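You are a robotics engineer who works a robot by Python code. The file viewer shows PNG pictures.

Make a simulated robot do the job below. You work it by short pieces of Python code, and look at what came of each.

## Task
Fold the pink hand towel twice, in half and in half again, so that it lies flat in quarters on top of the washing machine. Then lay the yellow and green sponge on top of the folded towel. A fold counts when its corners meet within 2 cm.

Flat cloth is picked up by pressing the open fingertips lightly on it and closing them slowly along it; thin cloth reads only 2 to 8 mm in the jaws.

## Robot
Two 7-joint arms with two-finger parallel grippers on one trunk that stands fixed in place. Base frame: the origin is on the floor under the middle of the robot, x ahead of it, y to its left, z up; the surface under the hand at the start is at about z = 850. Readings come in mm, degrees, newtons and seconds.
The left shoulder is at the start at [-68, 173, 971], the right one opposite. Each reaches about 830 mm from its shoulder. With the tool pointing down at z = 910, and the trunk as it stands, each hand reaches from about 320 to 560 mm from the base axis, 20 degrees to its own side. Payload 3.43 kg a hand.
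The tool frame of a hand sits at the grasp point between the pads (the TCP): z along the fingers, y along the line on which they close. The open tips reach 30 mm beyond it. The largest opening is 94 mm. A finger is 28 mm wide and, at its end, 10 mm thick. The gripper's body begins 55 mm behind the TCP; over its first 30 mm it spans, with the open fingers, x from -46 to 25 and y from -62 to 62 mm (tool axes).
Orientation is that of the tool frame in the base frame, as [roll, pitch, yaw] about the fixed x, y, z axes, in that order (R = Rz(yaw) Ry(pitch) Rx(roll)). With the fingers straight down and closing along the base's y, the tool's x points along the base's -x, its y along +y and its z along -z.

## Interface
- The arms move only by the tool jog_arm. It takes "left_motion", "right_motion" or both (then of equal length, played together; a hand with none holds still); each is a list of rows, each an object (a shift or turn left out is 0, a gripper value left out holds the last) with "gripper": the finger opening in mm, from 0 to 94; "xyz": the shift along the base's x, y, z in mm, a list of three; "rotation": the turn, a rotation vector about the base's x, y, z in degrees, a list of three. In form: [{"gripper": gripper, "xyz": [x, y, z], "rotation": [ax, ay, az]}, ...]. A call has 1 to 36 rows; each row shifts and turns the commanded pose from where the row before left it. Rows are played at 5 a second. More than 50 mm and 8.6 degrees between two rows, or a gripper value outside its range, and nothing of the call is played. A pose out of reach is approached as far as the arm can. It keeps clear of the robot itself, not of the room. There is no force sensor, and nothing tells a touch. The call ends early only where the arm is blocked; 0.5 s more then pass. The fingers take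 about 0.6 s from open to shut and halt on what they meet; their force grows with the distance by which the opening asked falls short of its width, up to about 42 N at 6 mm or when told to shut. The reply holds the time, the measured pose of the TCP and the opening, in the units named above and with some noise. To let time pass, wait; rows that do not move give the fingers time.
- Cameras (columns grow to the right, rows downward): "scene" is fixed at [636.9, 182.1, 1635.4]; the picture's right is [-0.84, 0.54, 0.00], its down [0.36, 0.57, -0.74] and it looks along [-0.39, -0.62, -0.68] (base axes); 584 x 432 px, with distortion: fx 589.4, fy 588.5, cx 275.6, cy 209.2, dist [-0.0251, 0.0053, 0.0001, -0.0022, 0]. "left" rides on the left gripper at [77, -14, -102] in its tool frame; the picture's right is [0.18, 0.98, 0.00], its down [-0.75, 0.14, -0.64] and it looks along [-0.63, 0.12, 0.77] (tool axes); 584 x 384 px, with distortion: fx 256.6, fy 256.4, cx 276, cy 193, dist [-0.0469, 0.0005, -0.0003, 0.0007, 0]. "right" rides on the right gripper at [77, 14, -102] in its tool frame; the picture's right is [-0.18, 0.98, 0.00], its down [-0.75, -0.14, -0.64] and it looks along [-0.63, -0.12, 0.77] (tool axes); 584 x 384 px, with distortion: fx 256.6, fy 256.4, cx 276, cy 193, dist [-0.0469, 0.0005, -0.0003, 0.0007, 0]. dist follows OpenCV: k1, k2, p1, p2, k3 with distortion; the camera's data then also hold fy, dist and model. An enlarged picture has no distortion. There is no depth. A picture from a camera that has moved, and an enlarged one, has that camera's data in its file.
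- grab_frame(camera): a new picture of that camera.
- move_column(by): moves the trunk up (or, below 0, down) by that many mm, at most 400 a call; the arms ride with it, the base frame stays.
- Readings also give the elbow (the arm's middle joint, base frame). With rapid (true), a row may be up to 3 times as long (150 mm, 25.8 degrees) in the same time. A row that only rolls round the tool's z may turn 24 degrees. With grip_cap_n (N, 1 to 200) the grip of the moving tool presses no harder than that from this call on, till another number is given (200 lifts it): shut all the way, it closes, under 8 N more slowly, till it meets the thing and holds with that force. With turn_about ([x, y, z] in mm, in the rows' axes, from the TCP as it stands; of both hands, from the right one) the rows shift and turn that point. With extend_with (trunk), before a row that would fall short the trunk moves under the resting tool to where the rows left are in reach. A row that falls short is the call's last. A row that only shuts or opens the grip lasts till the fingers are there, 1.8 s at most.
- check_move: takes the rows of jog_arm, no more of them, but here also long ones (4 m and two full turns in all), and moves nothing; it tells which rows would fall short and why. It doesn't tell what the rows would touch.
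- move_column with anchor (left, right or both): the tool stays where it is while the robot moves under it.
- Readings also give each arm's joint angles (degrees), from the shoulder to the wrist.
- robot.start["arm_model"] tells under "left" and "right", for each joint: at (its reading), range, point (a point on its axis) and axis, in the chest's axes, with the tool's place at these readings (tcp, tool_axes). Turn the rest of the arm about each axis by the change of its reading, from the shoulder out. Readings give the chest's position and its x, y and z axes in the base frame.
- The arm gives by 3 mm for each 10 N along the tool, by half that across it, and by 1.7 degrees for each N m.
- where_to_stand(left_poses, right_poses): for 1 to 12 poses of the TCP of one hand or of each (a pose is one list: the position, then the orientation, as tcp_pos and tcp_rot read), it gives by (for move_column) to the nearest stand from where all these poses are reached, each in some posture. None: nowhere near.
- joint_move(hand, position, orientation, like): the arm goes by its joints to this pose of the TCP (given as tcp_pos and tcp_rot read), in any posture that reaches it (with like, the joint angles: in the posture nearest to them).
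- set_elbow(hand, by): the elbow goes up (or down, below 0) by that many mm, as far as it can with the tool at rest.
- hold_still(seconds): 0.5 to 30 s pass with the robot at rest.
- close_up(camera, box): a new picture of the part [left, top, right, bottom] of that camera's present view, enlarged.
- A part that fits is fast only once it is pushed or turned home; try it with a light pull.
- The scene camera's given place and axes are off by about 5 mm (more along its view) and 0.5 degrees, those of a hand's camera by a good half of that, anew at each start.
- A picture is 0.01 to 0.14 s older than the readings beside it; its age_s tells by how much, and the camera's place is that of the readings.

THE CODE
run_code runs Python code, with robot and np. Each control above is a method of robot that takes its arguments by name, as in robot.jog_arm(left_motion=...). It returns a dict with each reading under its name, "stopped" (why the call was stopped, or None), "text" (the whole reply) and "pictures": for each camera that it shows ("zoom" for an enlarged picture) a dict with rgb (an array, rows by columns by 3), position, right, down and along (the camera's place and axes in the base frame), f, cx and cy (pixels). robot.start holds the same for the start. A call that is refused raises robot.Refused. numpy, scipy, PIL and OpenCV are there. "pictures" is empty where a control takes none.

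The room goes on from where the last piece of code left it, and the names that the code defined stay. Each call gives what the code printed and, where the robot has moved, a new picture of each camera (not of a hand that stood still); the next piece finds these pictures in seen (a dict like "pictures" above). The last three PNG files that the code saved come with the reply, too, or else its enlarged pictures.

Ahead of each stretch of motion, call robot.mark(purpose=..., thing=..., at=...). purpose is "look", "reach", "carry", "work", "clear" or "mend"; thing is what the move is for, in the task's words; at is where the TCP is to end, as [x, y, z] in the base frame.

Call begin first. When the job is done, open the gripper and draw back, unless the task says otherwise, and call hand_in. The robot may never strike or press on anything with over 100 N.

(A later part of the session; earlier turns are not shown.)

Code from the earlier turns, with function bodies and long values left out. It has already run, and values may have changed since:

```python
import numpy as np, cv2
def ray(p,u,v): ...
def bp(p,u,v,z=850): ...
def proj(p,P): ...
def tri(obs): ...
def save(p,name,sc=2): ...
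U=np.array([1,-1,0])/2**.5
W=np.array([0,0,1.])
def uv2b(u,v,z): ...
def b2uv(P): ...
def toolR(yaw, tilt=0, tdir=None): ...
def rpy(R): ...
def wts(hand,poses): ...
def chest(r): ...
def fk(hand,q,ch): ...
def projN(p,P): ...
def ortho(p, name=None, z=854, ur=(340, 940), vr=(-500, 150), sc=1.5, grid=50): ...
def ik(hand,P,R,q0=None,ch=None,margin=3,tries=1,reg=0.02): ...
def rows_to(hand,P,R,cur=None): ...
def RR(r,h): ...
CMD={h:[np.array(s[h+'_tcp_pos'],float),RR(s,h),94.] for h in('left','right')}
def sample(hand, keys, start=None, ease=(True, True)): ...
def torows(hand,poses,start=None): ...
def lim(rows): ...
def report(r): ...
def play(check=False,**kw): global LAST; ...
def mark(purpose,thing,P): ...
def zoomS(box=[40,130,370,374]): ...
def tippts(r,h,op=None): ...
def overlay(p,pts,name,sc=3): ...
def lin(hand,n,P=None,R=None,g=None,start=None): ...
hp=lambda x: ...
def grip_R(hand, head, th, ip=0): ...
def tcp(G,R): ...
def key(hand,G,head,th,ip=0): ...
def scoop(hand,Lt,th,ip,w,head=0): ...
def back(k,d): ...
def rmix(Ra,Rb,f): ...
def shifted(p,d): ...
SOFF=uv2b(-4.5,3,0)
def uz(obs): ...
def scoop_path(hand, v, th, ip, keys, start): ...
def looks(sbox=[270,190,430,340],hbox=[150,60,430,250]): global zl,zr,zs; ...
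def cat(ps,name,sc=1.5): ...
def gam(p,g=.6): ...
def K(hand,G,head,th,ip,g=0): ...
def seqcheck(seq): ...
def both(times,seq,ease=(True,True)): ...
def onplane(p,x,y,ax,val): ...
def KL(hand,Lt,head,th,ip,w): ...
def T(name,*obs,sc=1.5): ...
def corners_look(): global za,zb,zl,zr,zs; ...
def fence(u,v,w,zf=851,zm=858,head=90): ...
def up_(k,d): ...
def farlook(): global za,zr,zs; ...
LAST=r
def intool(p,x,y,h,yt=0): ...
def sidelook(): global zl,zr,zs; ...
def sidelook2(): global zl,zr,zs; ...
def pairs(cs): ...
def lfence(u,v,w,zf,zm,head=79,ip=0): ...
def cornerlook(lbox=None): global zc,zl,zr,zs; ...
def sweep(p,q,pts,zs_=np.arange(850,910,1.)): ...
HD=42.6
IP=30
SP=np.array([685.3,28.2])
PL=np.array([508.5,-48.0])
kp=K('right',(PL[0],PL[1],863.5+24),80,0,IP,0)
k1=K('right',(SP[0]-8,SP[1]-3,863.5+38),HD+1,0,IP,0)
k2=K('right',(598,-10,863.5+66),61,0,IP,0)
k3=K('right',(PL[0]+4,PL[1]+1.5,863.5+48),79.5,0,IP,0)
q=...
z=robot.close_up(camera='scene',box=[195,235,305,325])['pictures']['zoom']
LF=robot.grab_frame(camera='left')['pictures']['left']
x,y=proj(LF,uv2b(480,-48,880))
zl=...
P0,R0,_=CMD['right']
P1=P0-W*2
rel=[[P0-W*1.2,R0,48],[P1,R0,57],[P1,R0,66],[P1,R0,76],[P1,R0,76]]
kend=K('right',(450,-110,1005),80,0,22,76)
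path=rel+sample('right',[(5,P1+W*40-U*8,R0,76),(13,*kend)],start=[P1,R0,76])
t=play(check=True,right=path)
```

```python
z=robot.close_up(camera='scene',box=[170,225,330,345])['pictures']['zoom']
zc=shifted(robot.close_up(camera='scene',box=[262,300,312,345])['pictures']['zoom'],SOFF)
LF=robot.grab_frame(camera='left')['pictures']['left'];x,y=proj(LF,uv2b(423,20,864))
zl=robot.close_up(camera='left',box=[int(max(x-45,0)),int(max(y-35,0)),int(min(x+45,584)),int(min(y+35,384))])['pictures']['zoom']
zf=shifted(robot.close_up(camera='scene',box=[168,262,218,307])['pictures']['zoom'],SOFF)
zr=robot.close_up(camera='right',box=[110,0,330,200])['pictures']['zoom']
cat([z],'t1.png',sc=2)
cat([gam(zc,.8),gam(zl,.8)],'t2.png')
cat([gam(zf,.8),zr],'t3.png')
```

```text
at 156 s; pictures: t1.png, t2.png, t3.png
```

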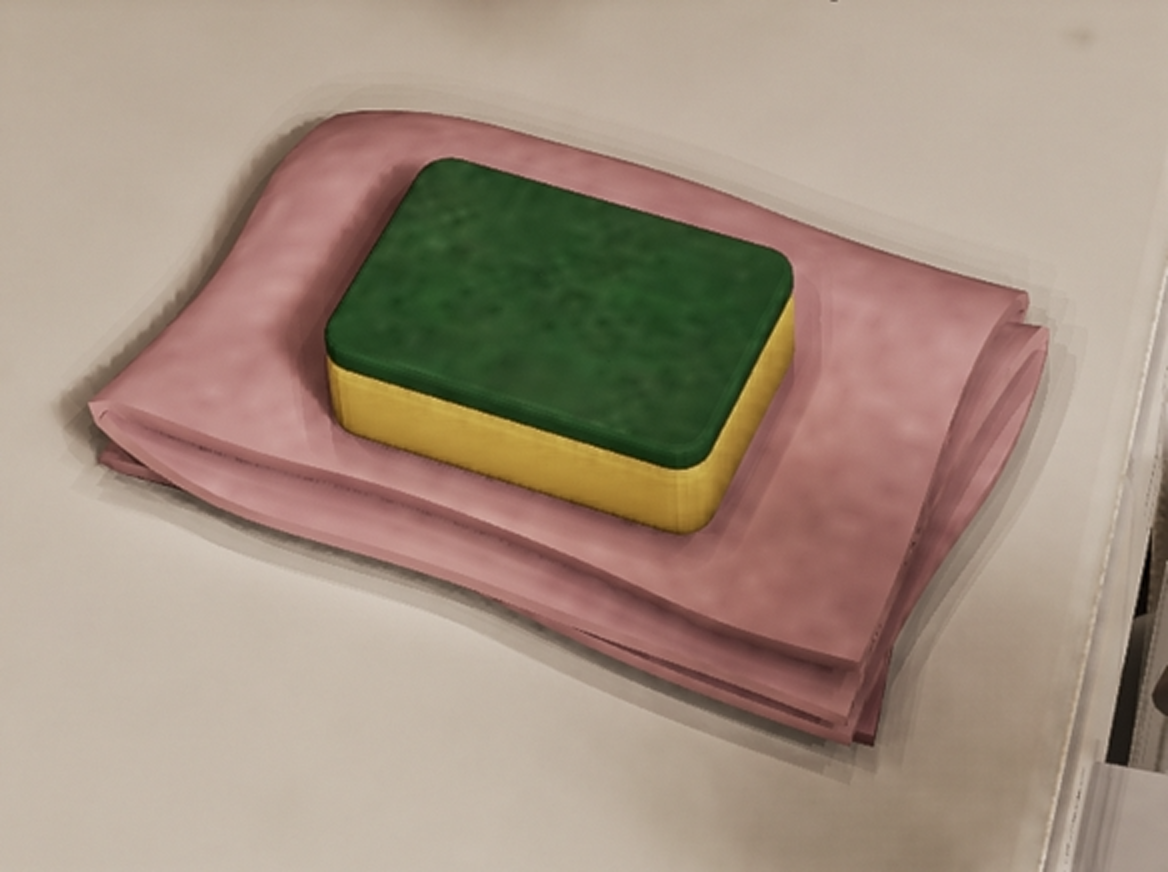

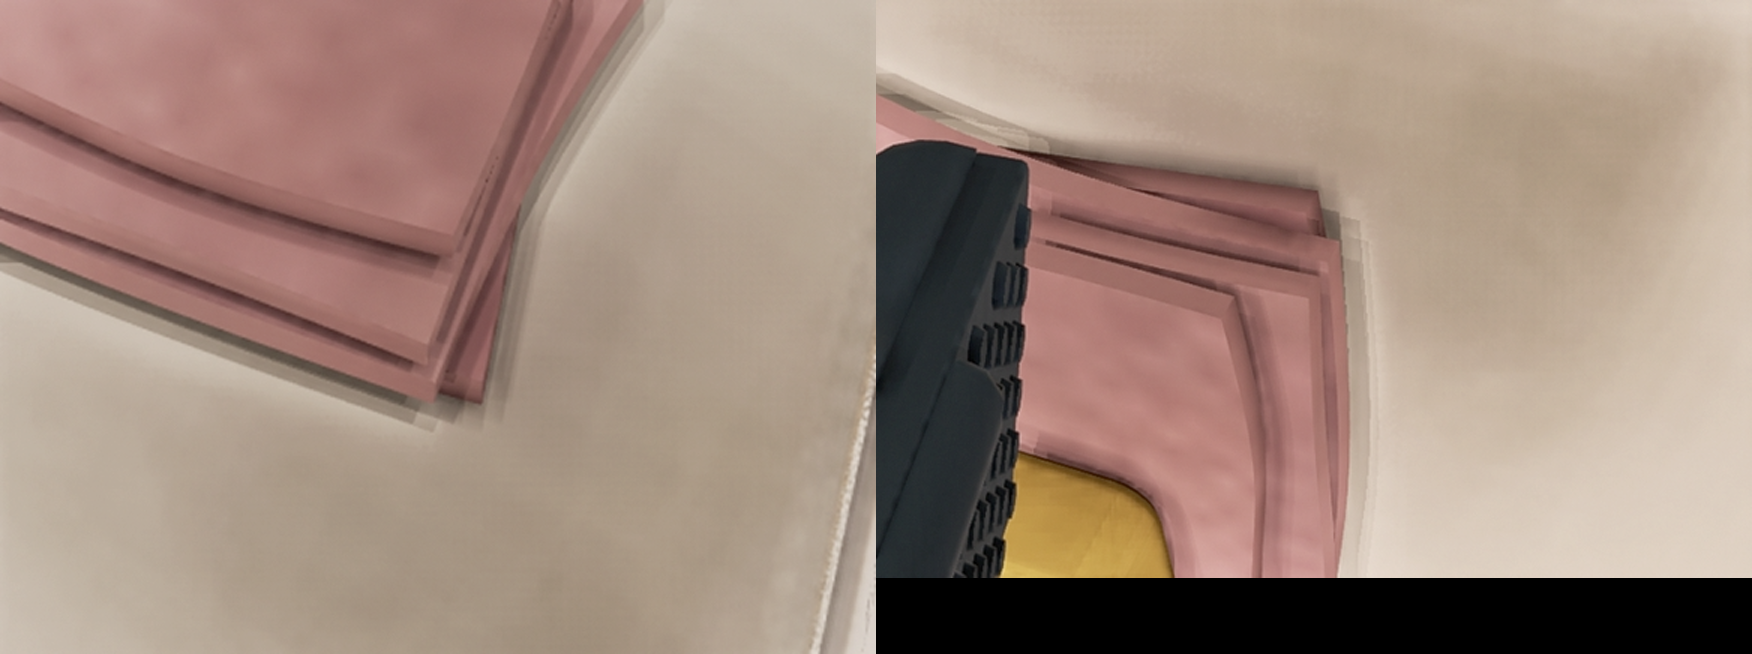

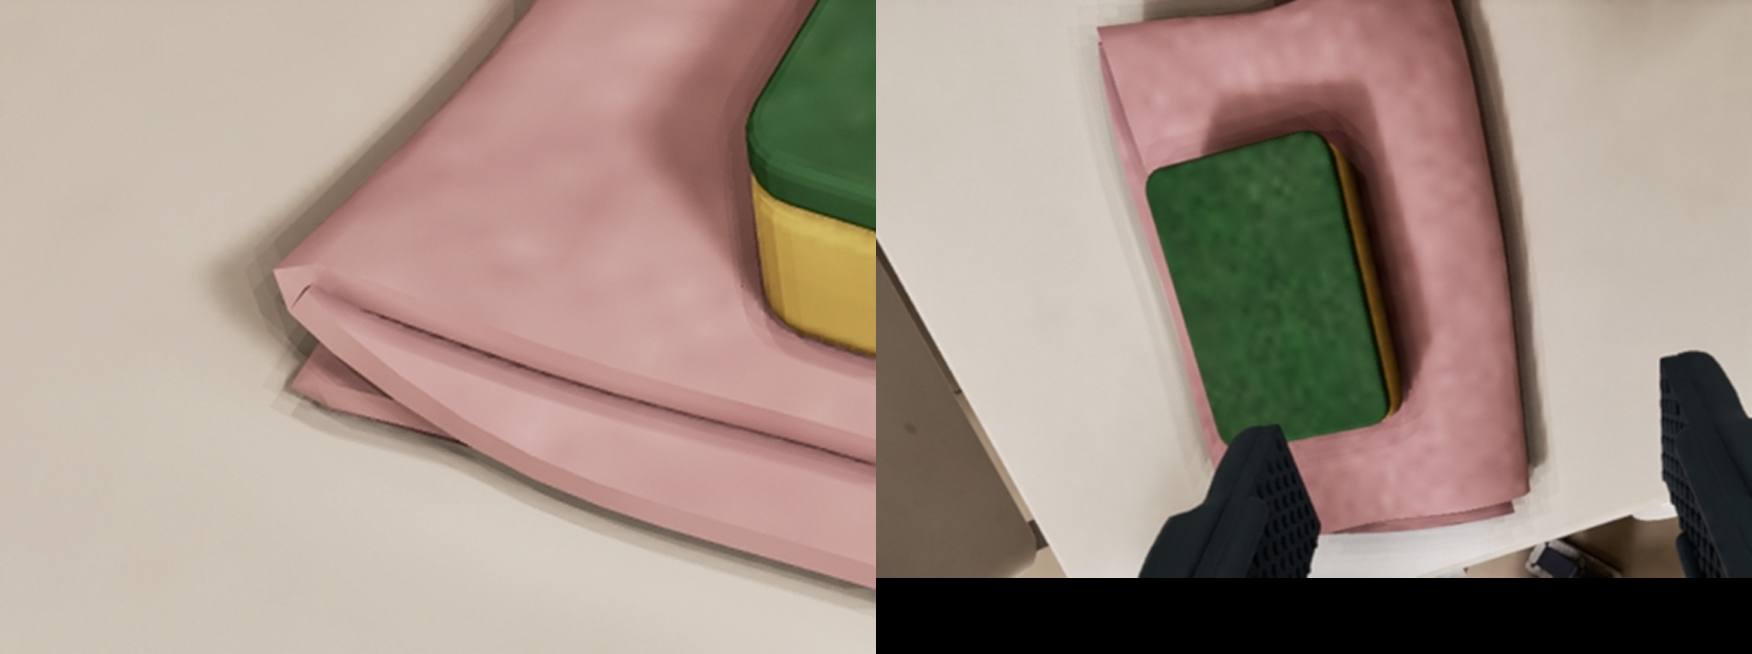

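```python
cs={'A':T('A',(zc,451,245),(zl,353,306)),'B':T('B',(zc,429,352),(zl,438,287)),'C':T('C',(zc,436,391),(zl,458,251)),'D':T('D',(zc,483,396),(zl,441,201))}
pairs(cs)
ft=T('far top',(zf,275,269),(zr,224,30));fb=onplane(zf,292,386,2,853.5);print('far bottom',fb,np.linalg.norm((ft-fb)[:2]))
```

```text
A [425.3   7.5 865.8] [1.2 1.2]
B [425.7  17.6 859.2] [1.1 1.1]
C [424.7  18.1 853. ] [1.1 1.1]
D [420.   14.7 848.8] [1.1 1.1]
{'AB': (np.float64(10.2), np.float64(12.1)), 'AC': (np.float64(10.7), np.float64(16.7)), 'AD': (np.float64(9.0), np.float64(19.2)), 'BC': (np.float64(1.1), np.float64(6.3)), 'BD': (np.float64(6.4), np.float64(12.2)), 'CD': (np.float64(5.9), np.float64(7.2))}
far top [614.1 -18.7 875.9] [0.2 0.2]
far bottom [588.6   4.1 853.5] 34.164095609902525
at 156 s; pictures: none, as the robot has not moved
```

```python
for zz in (851,853.5,856):
    fb=onplane(zf,292/1.5,386/1.5,2,zz);print('far bottom',fb,'horiz',np.linalg.norm((ft-fb)[:2]).round(1),'3D',np.linalg.norm(ft-fb).round(1))
RF=robot.grab_frame(camera='right')['pictures']['right'];x,y=proj(RF,uv2b(*ft));print(x,y)
zr2=robot.close_up(camera='right',box=[int(x-30),0,int(x+40),46])['pictures']['zoom']
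LF=robot.grab_frame(camera='left')['pictures']['left'];x,y=proj(LF,uv2b(*ft));print(x,y)
zl2=robot.close_up(camera='left',box=[int(x-30),int(y-30),int(x+30),int(y+12)])['pictures']['zoom']
cat([gam(zr2,.8),gam(zl2,.8)],'t3.png')
```

```text
far bottom [615.6 -21.5 851. ] horiz 3.2 3D 25.1
far bottom [614.6 -19.5 853.5] horiz 1.0 3D 22.4
far bottom [613.7 -17.6 856. ] horiz 1.1 3D 19.9
143.98413935324862 8.57697953692346
258.7416621893012 209.86248747403522
at 156 s; pictures: t3.png
```

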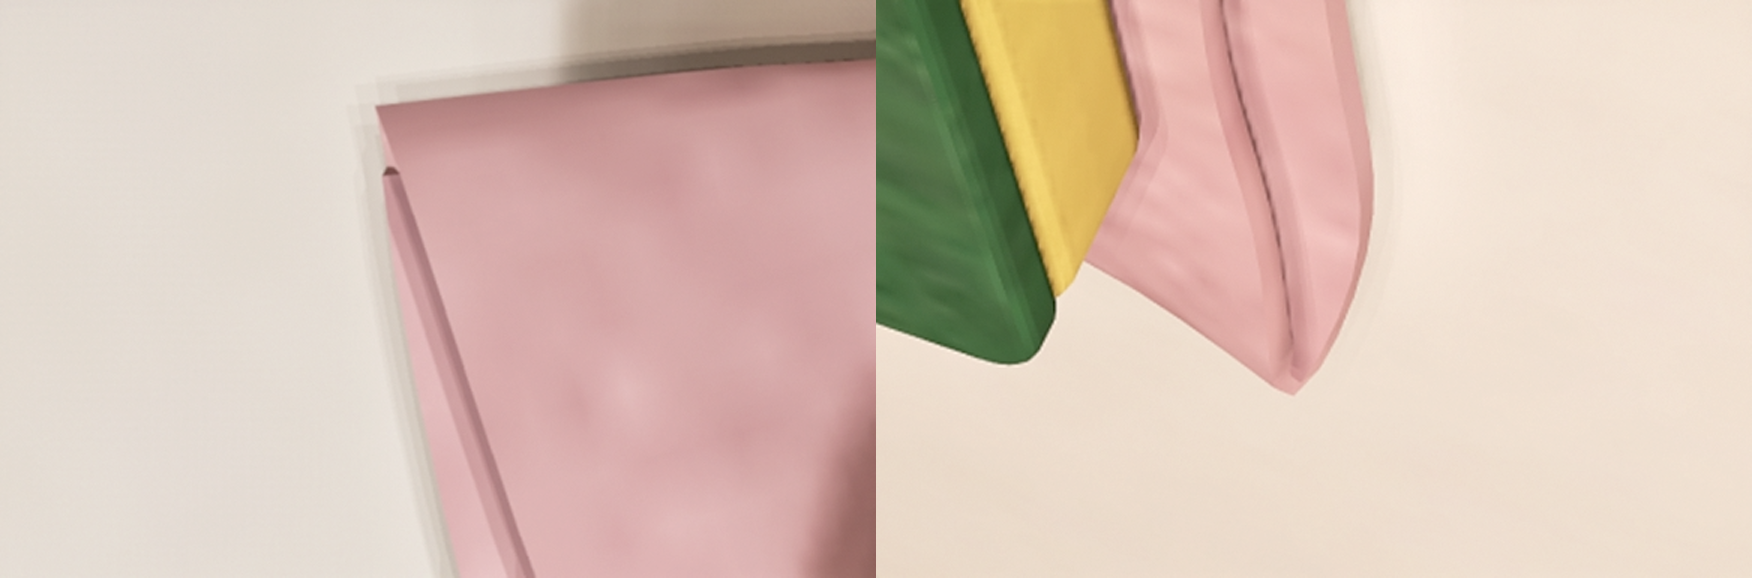

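Request:
hand_in()

```text
Handed in.
```

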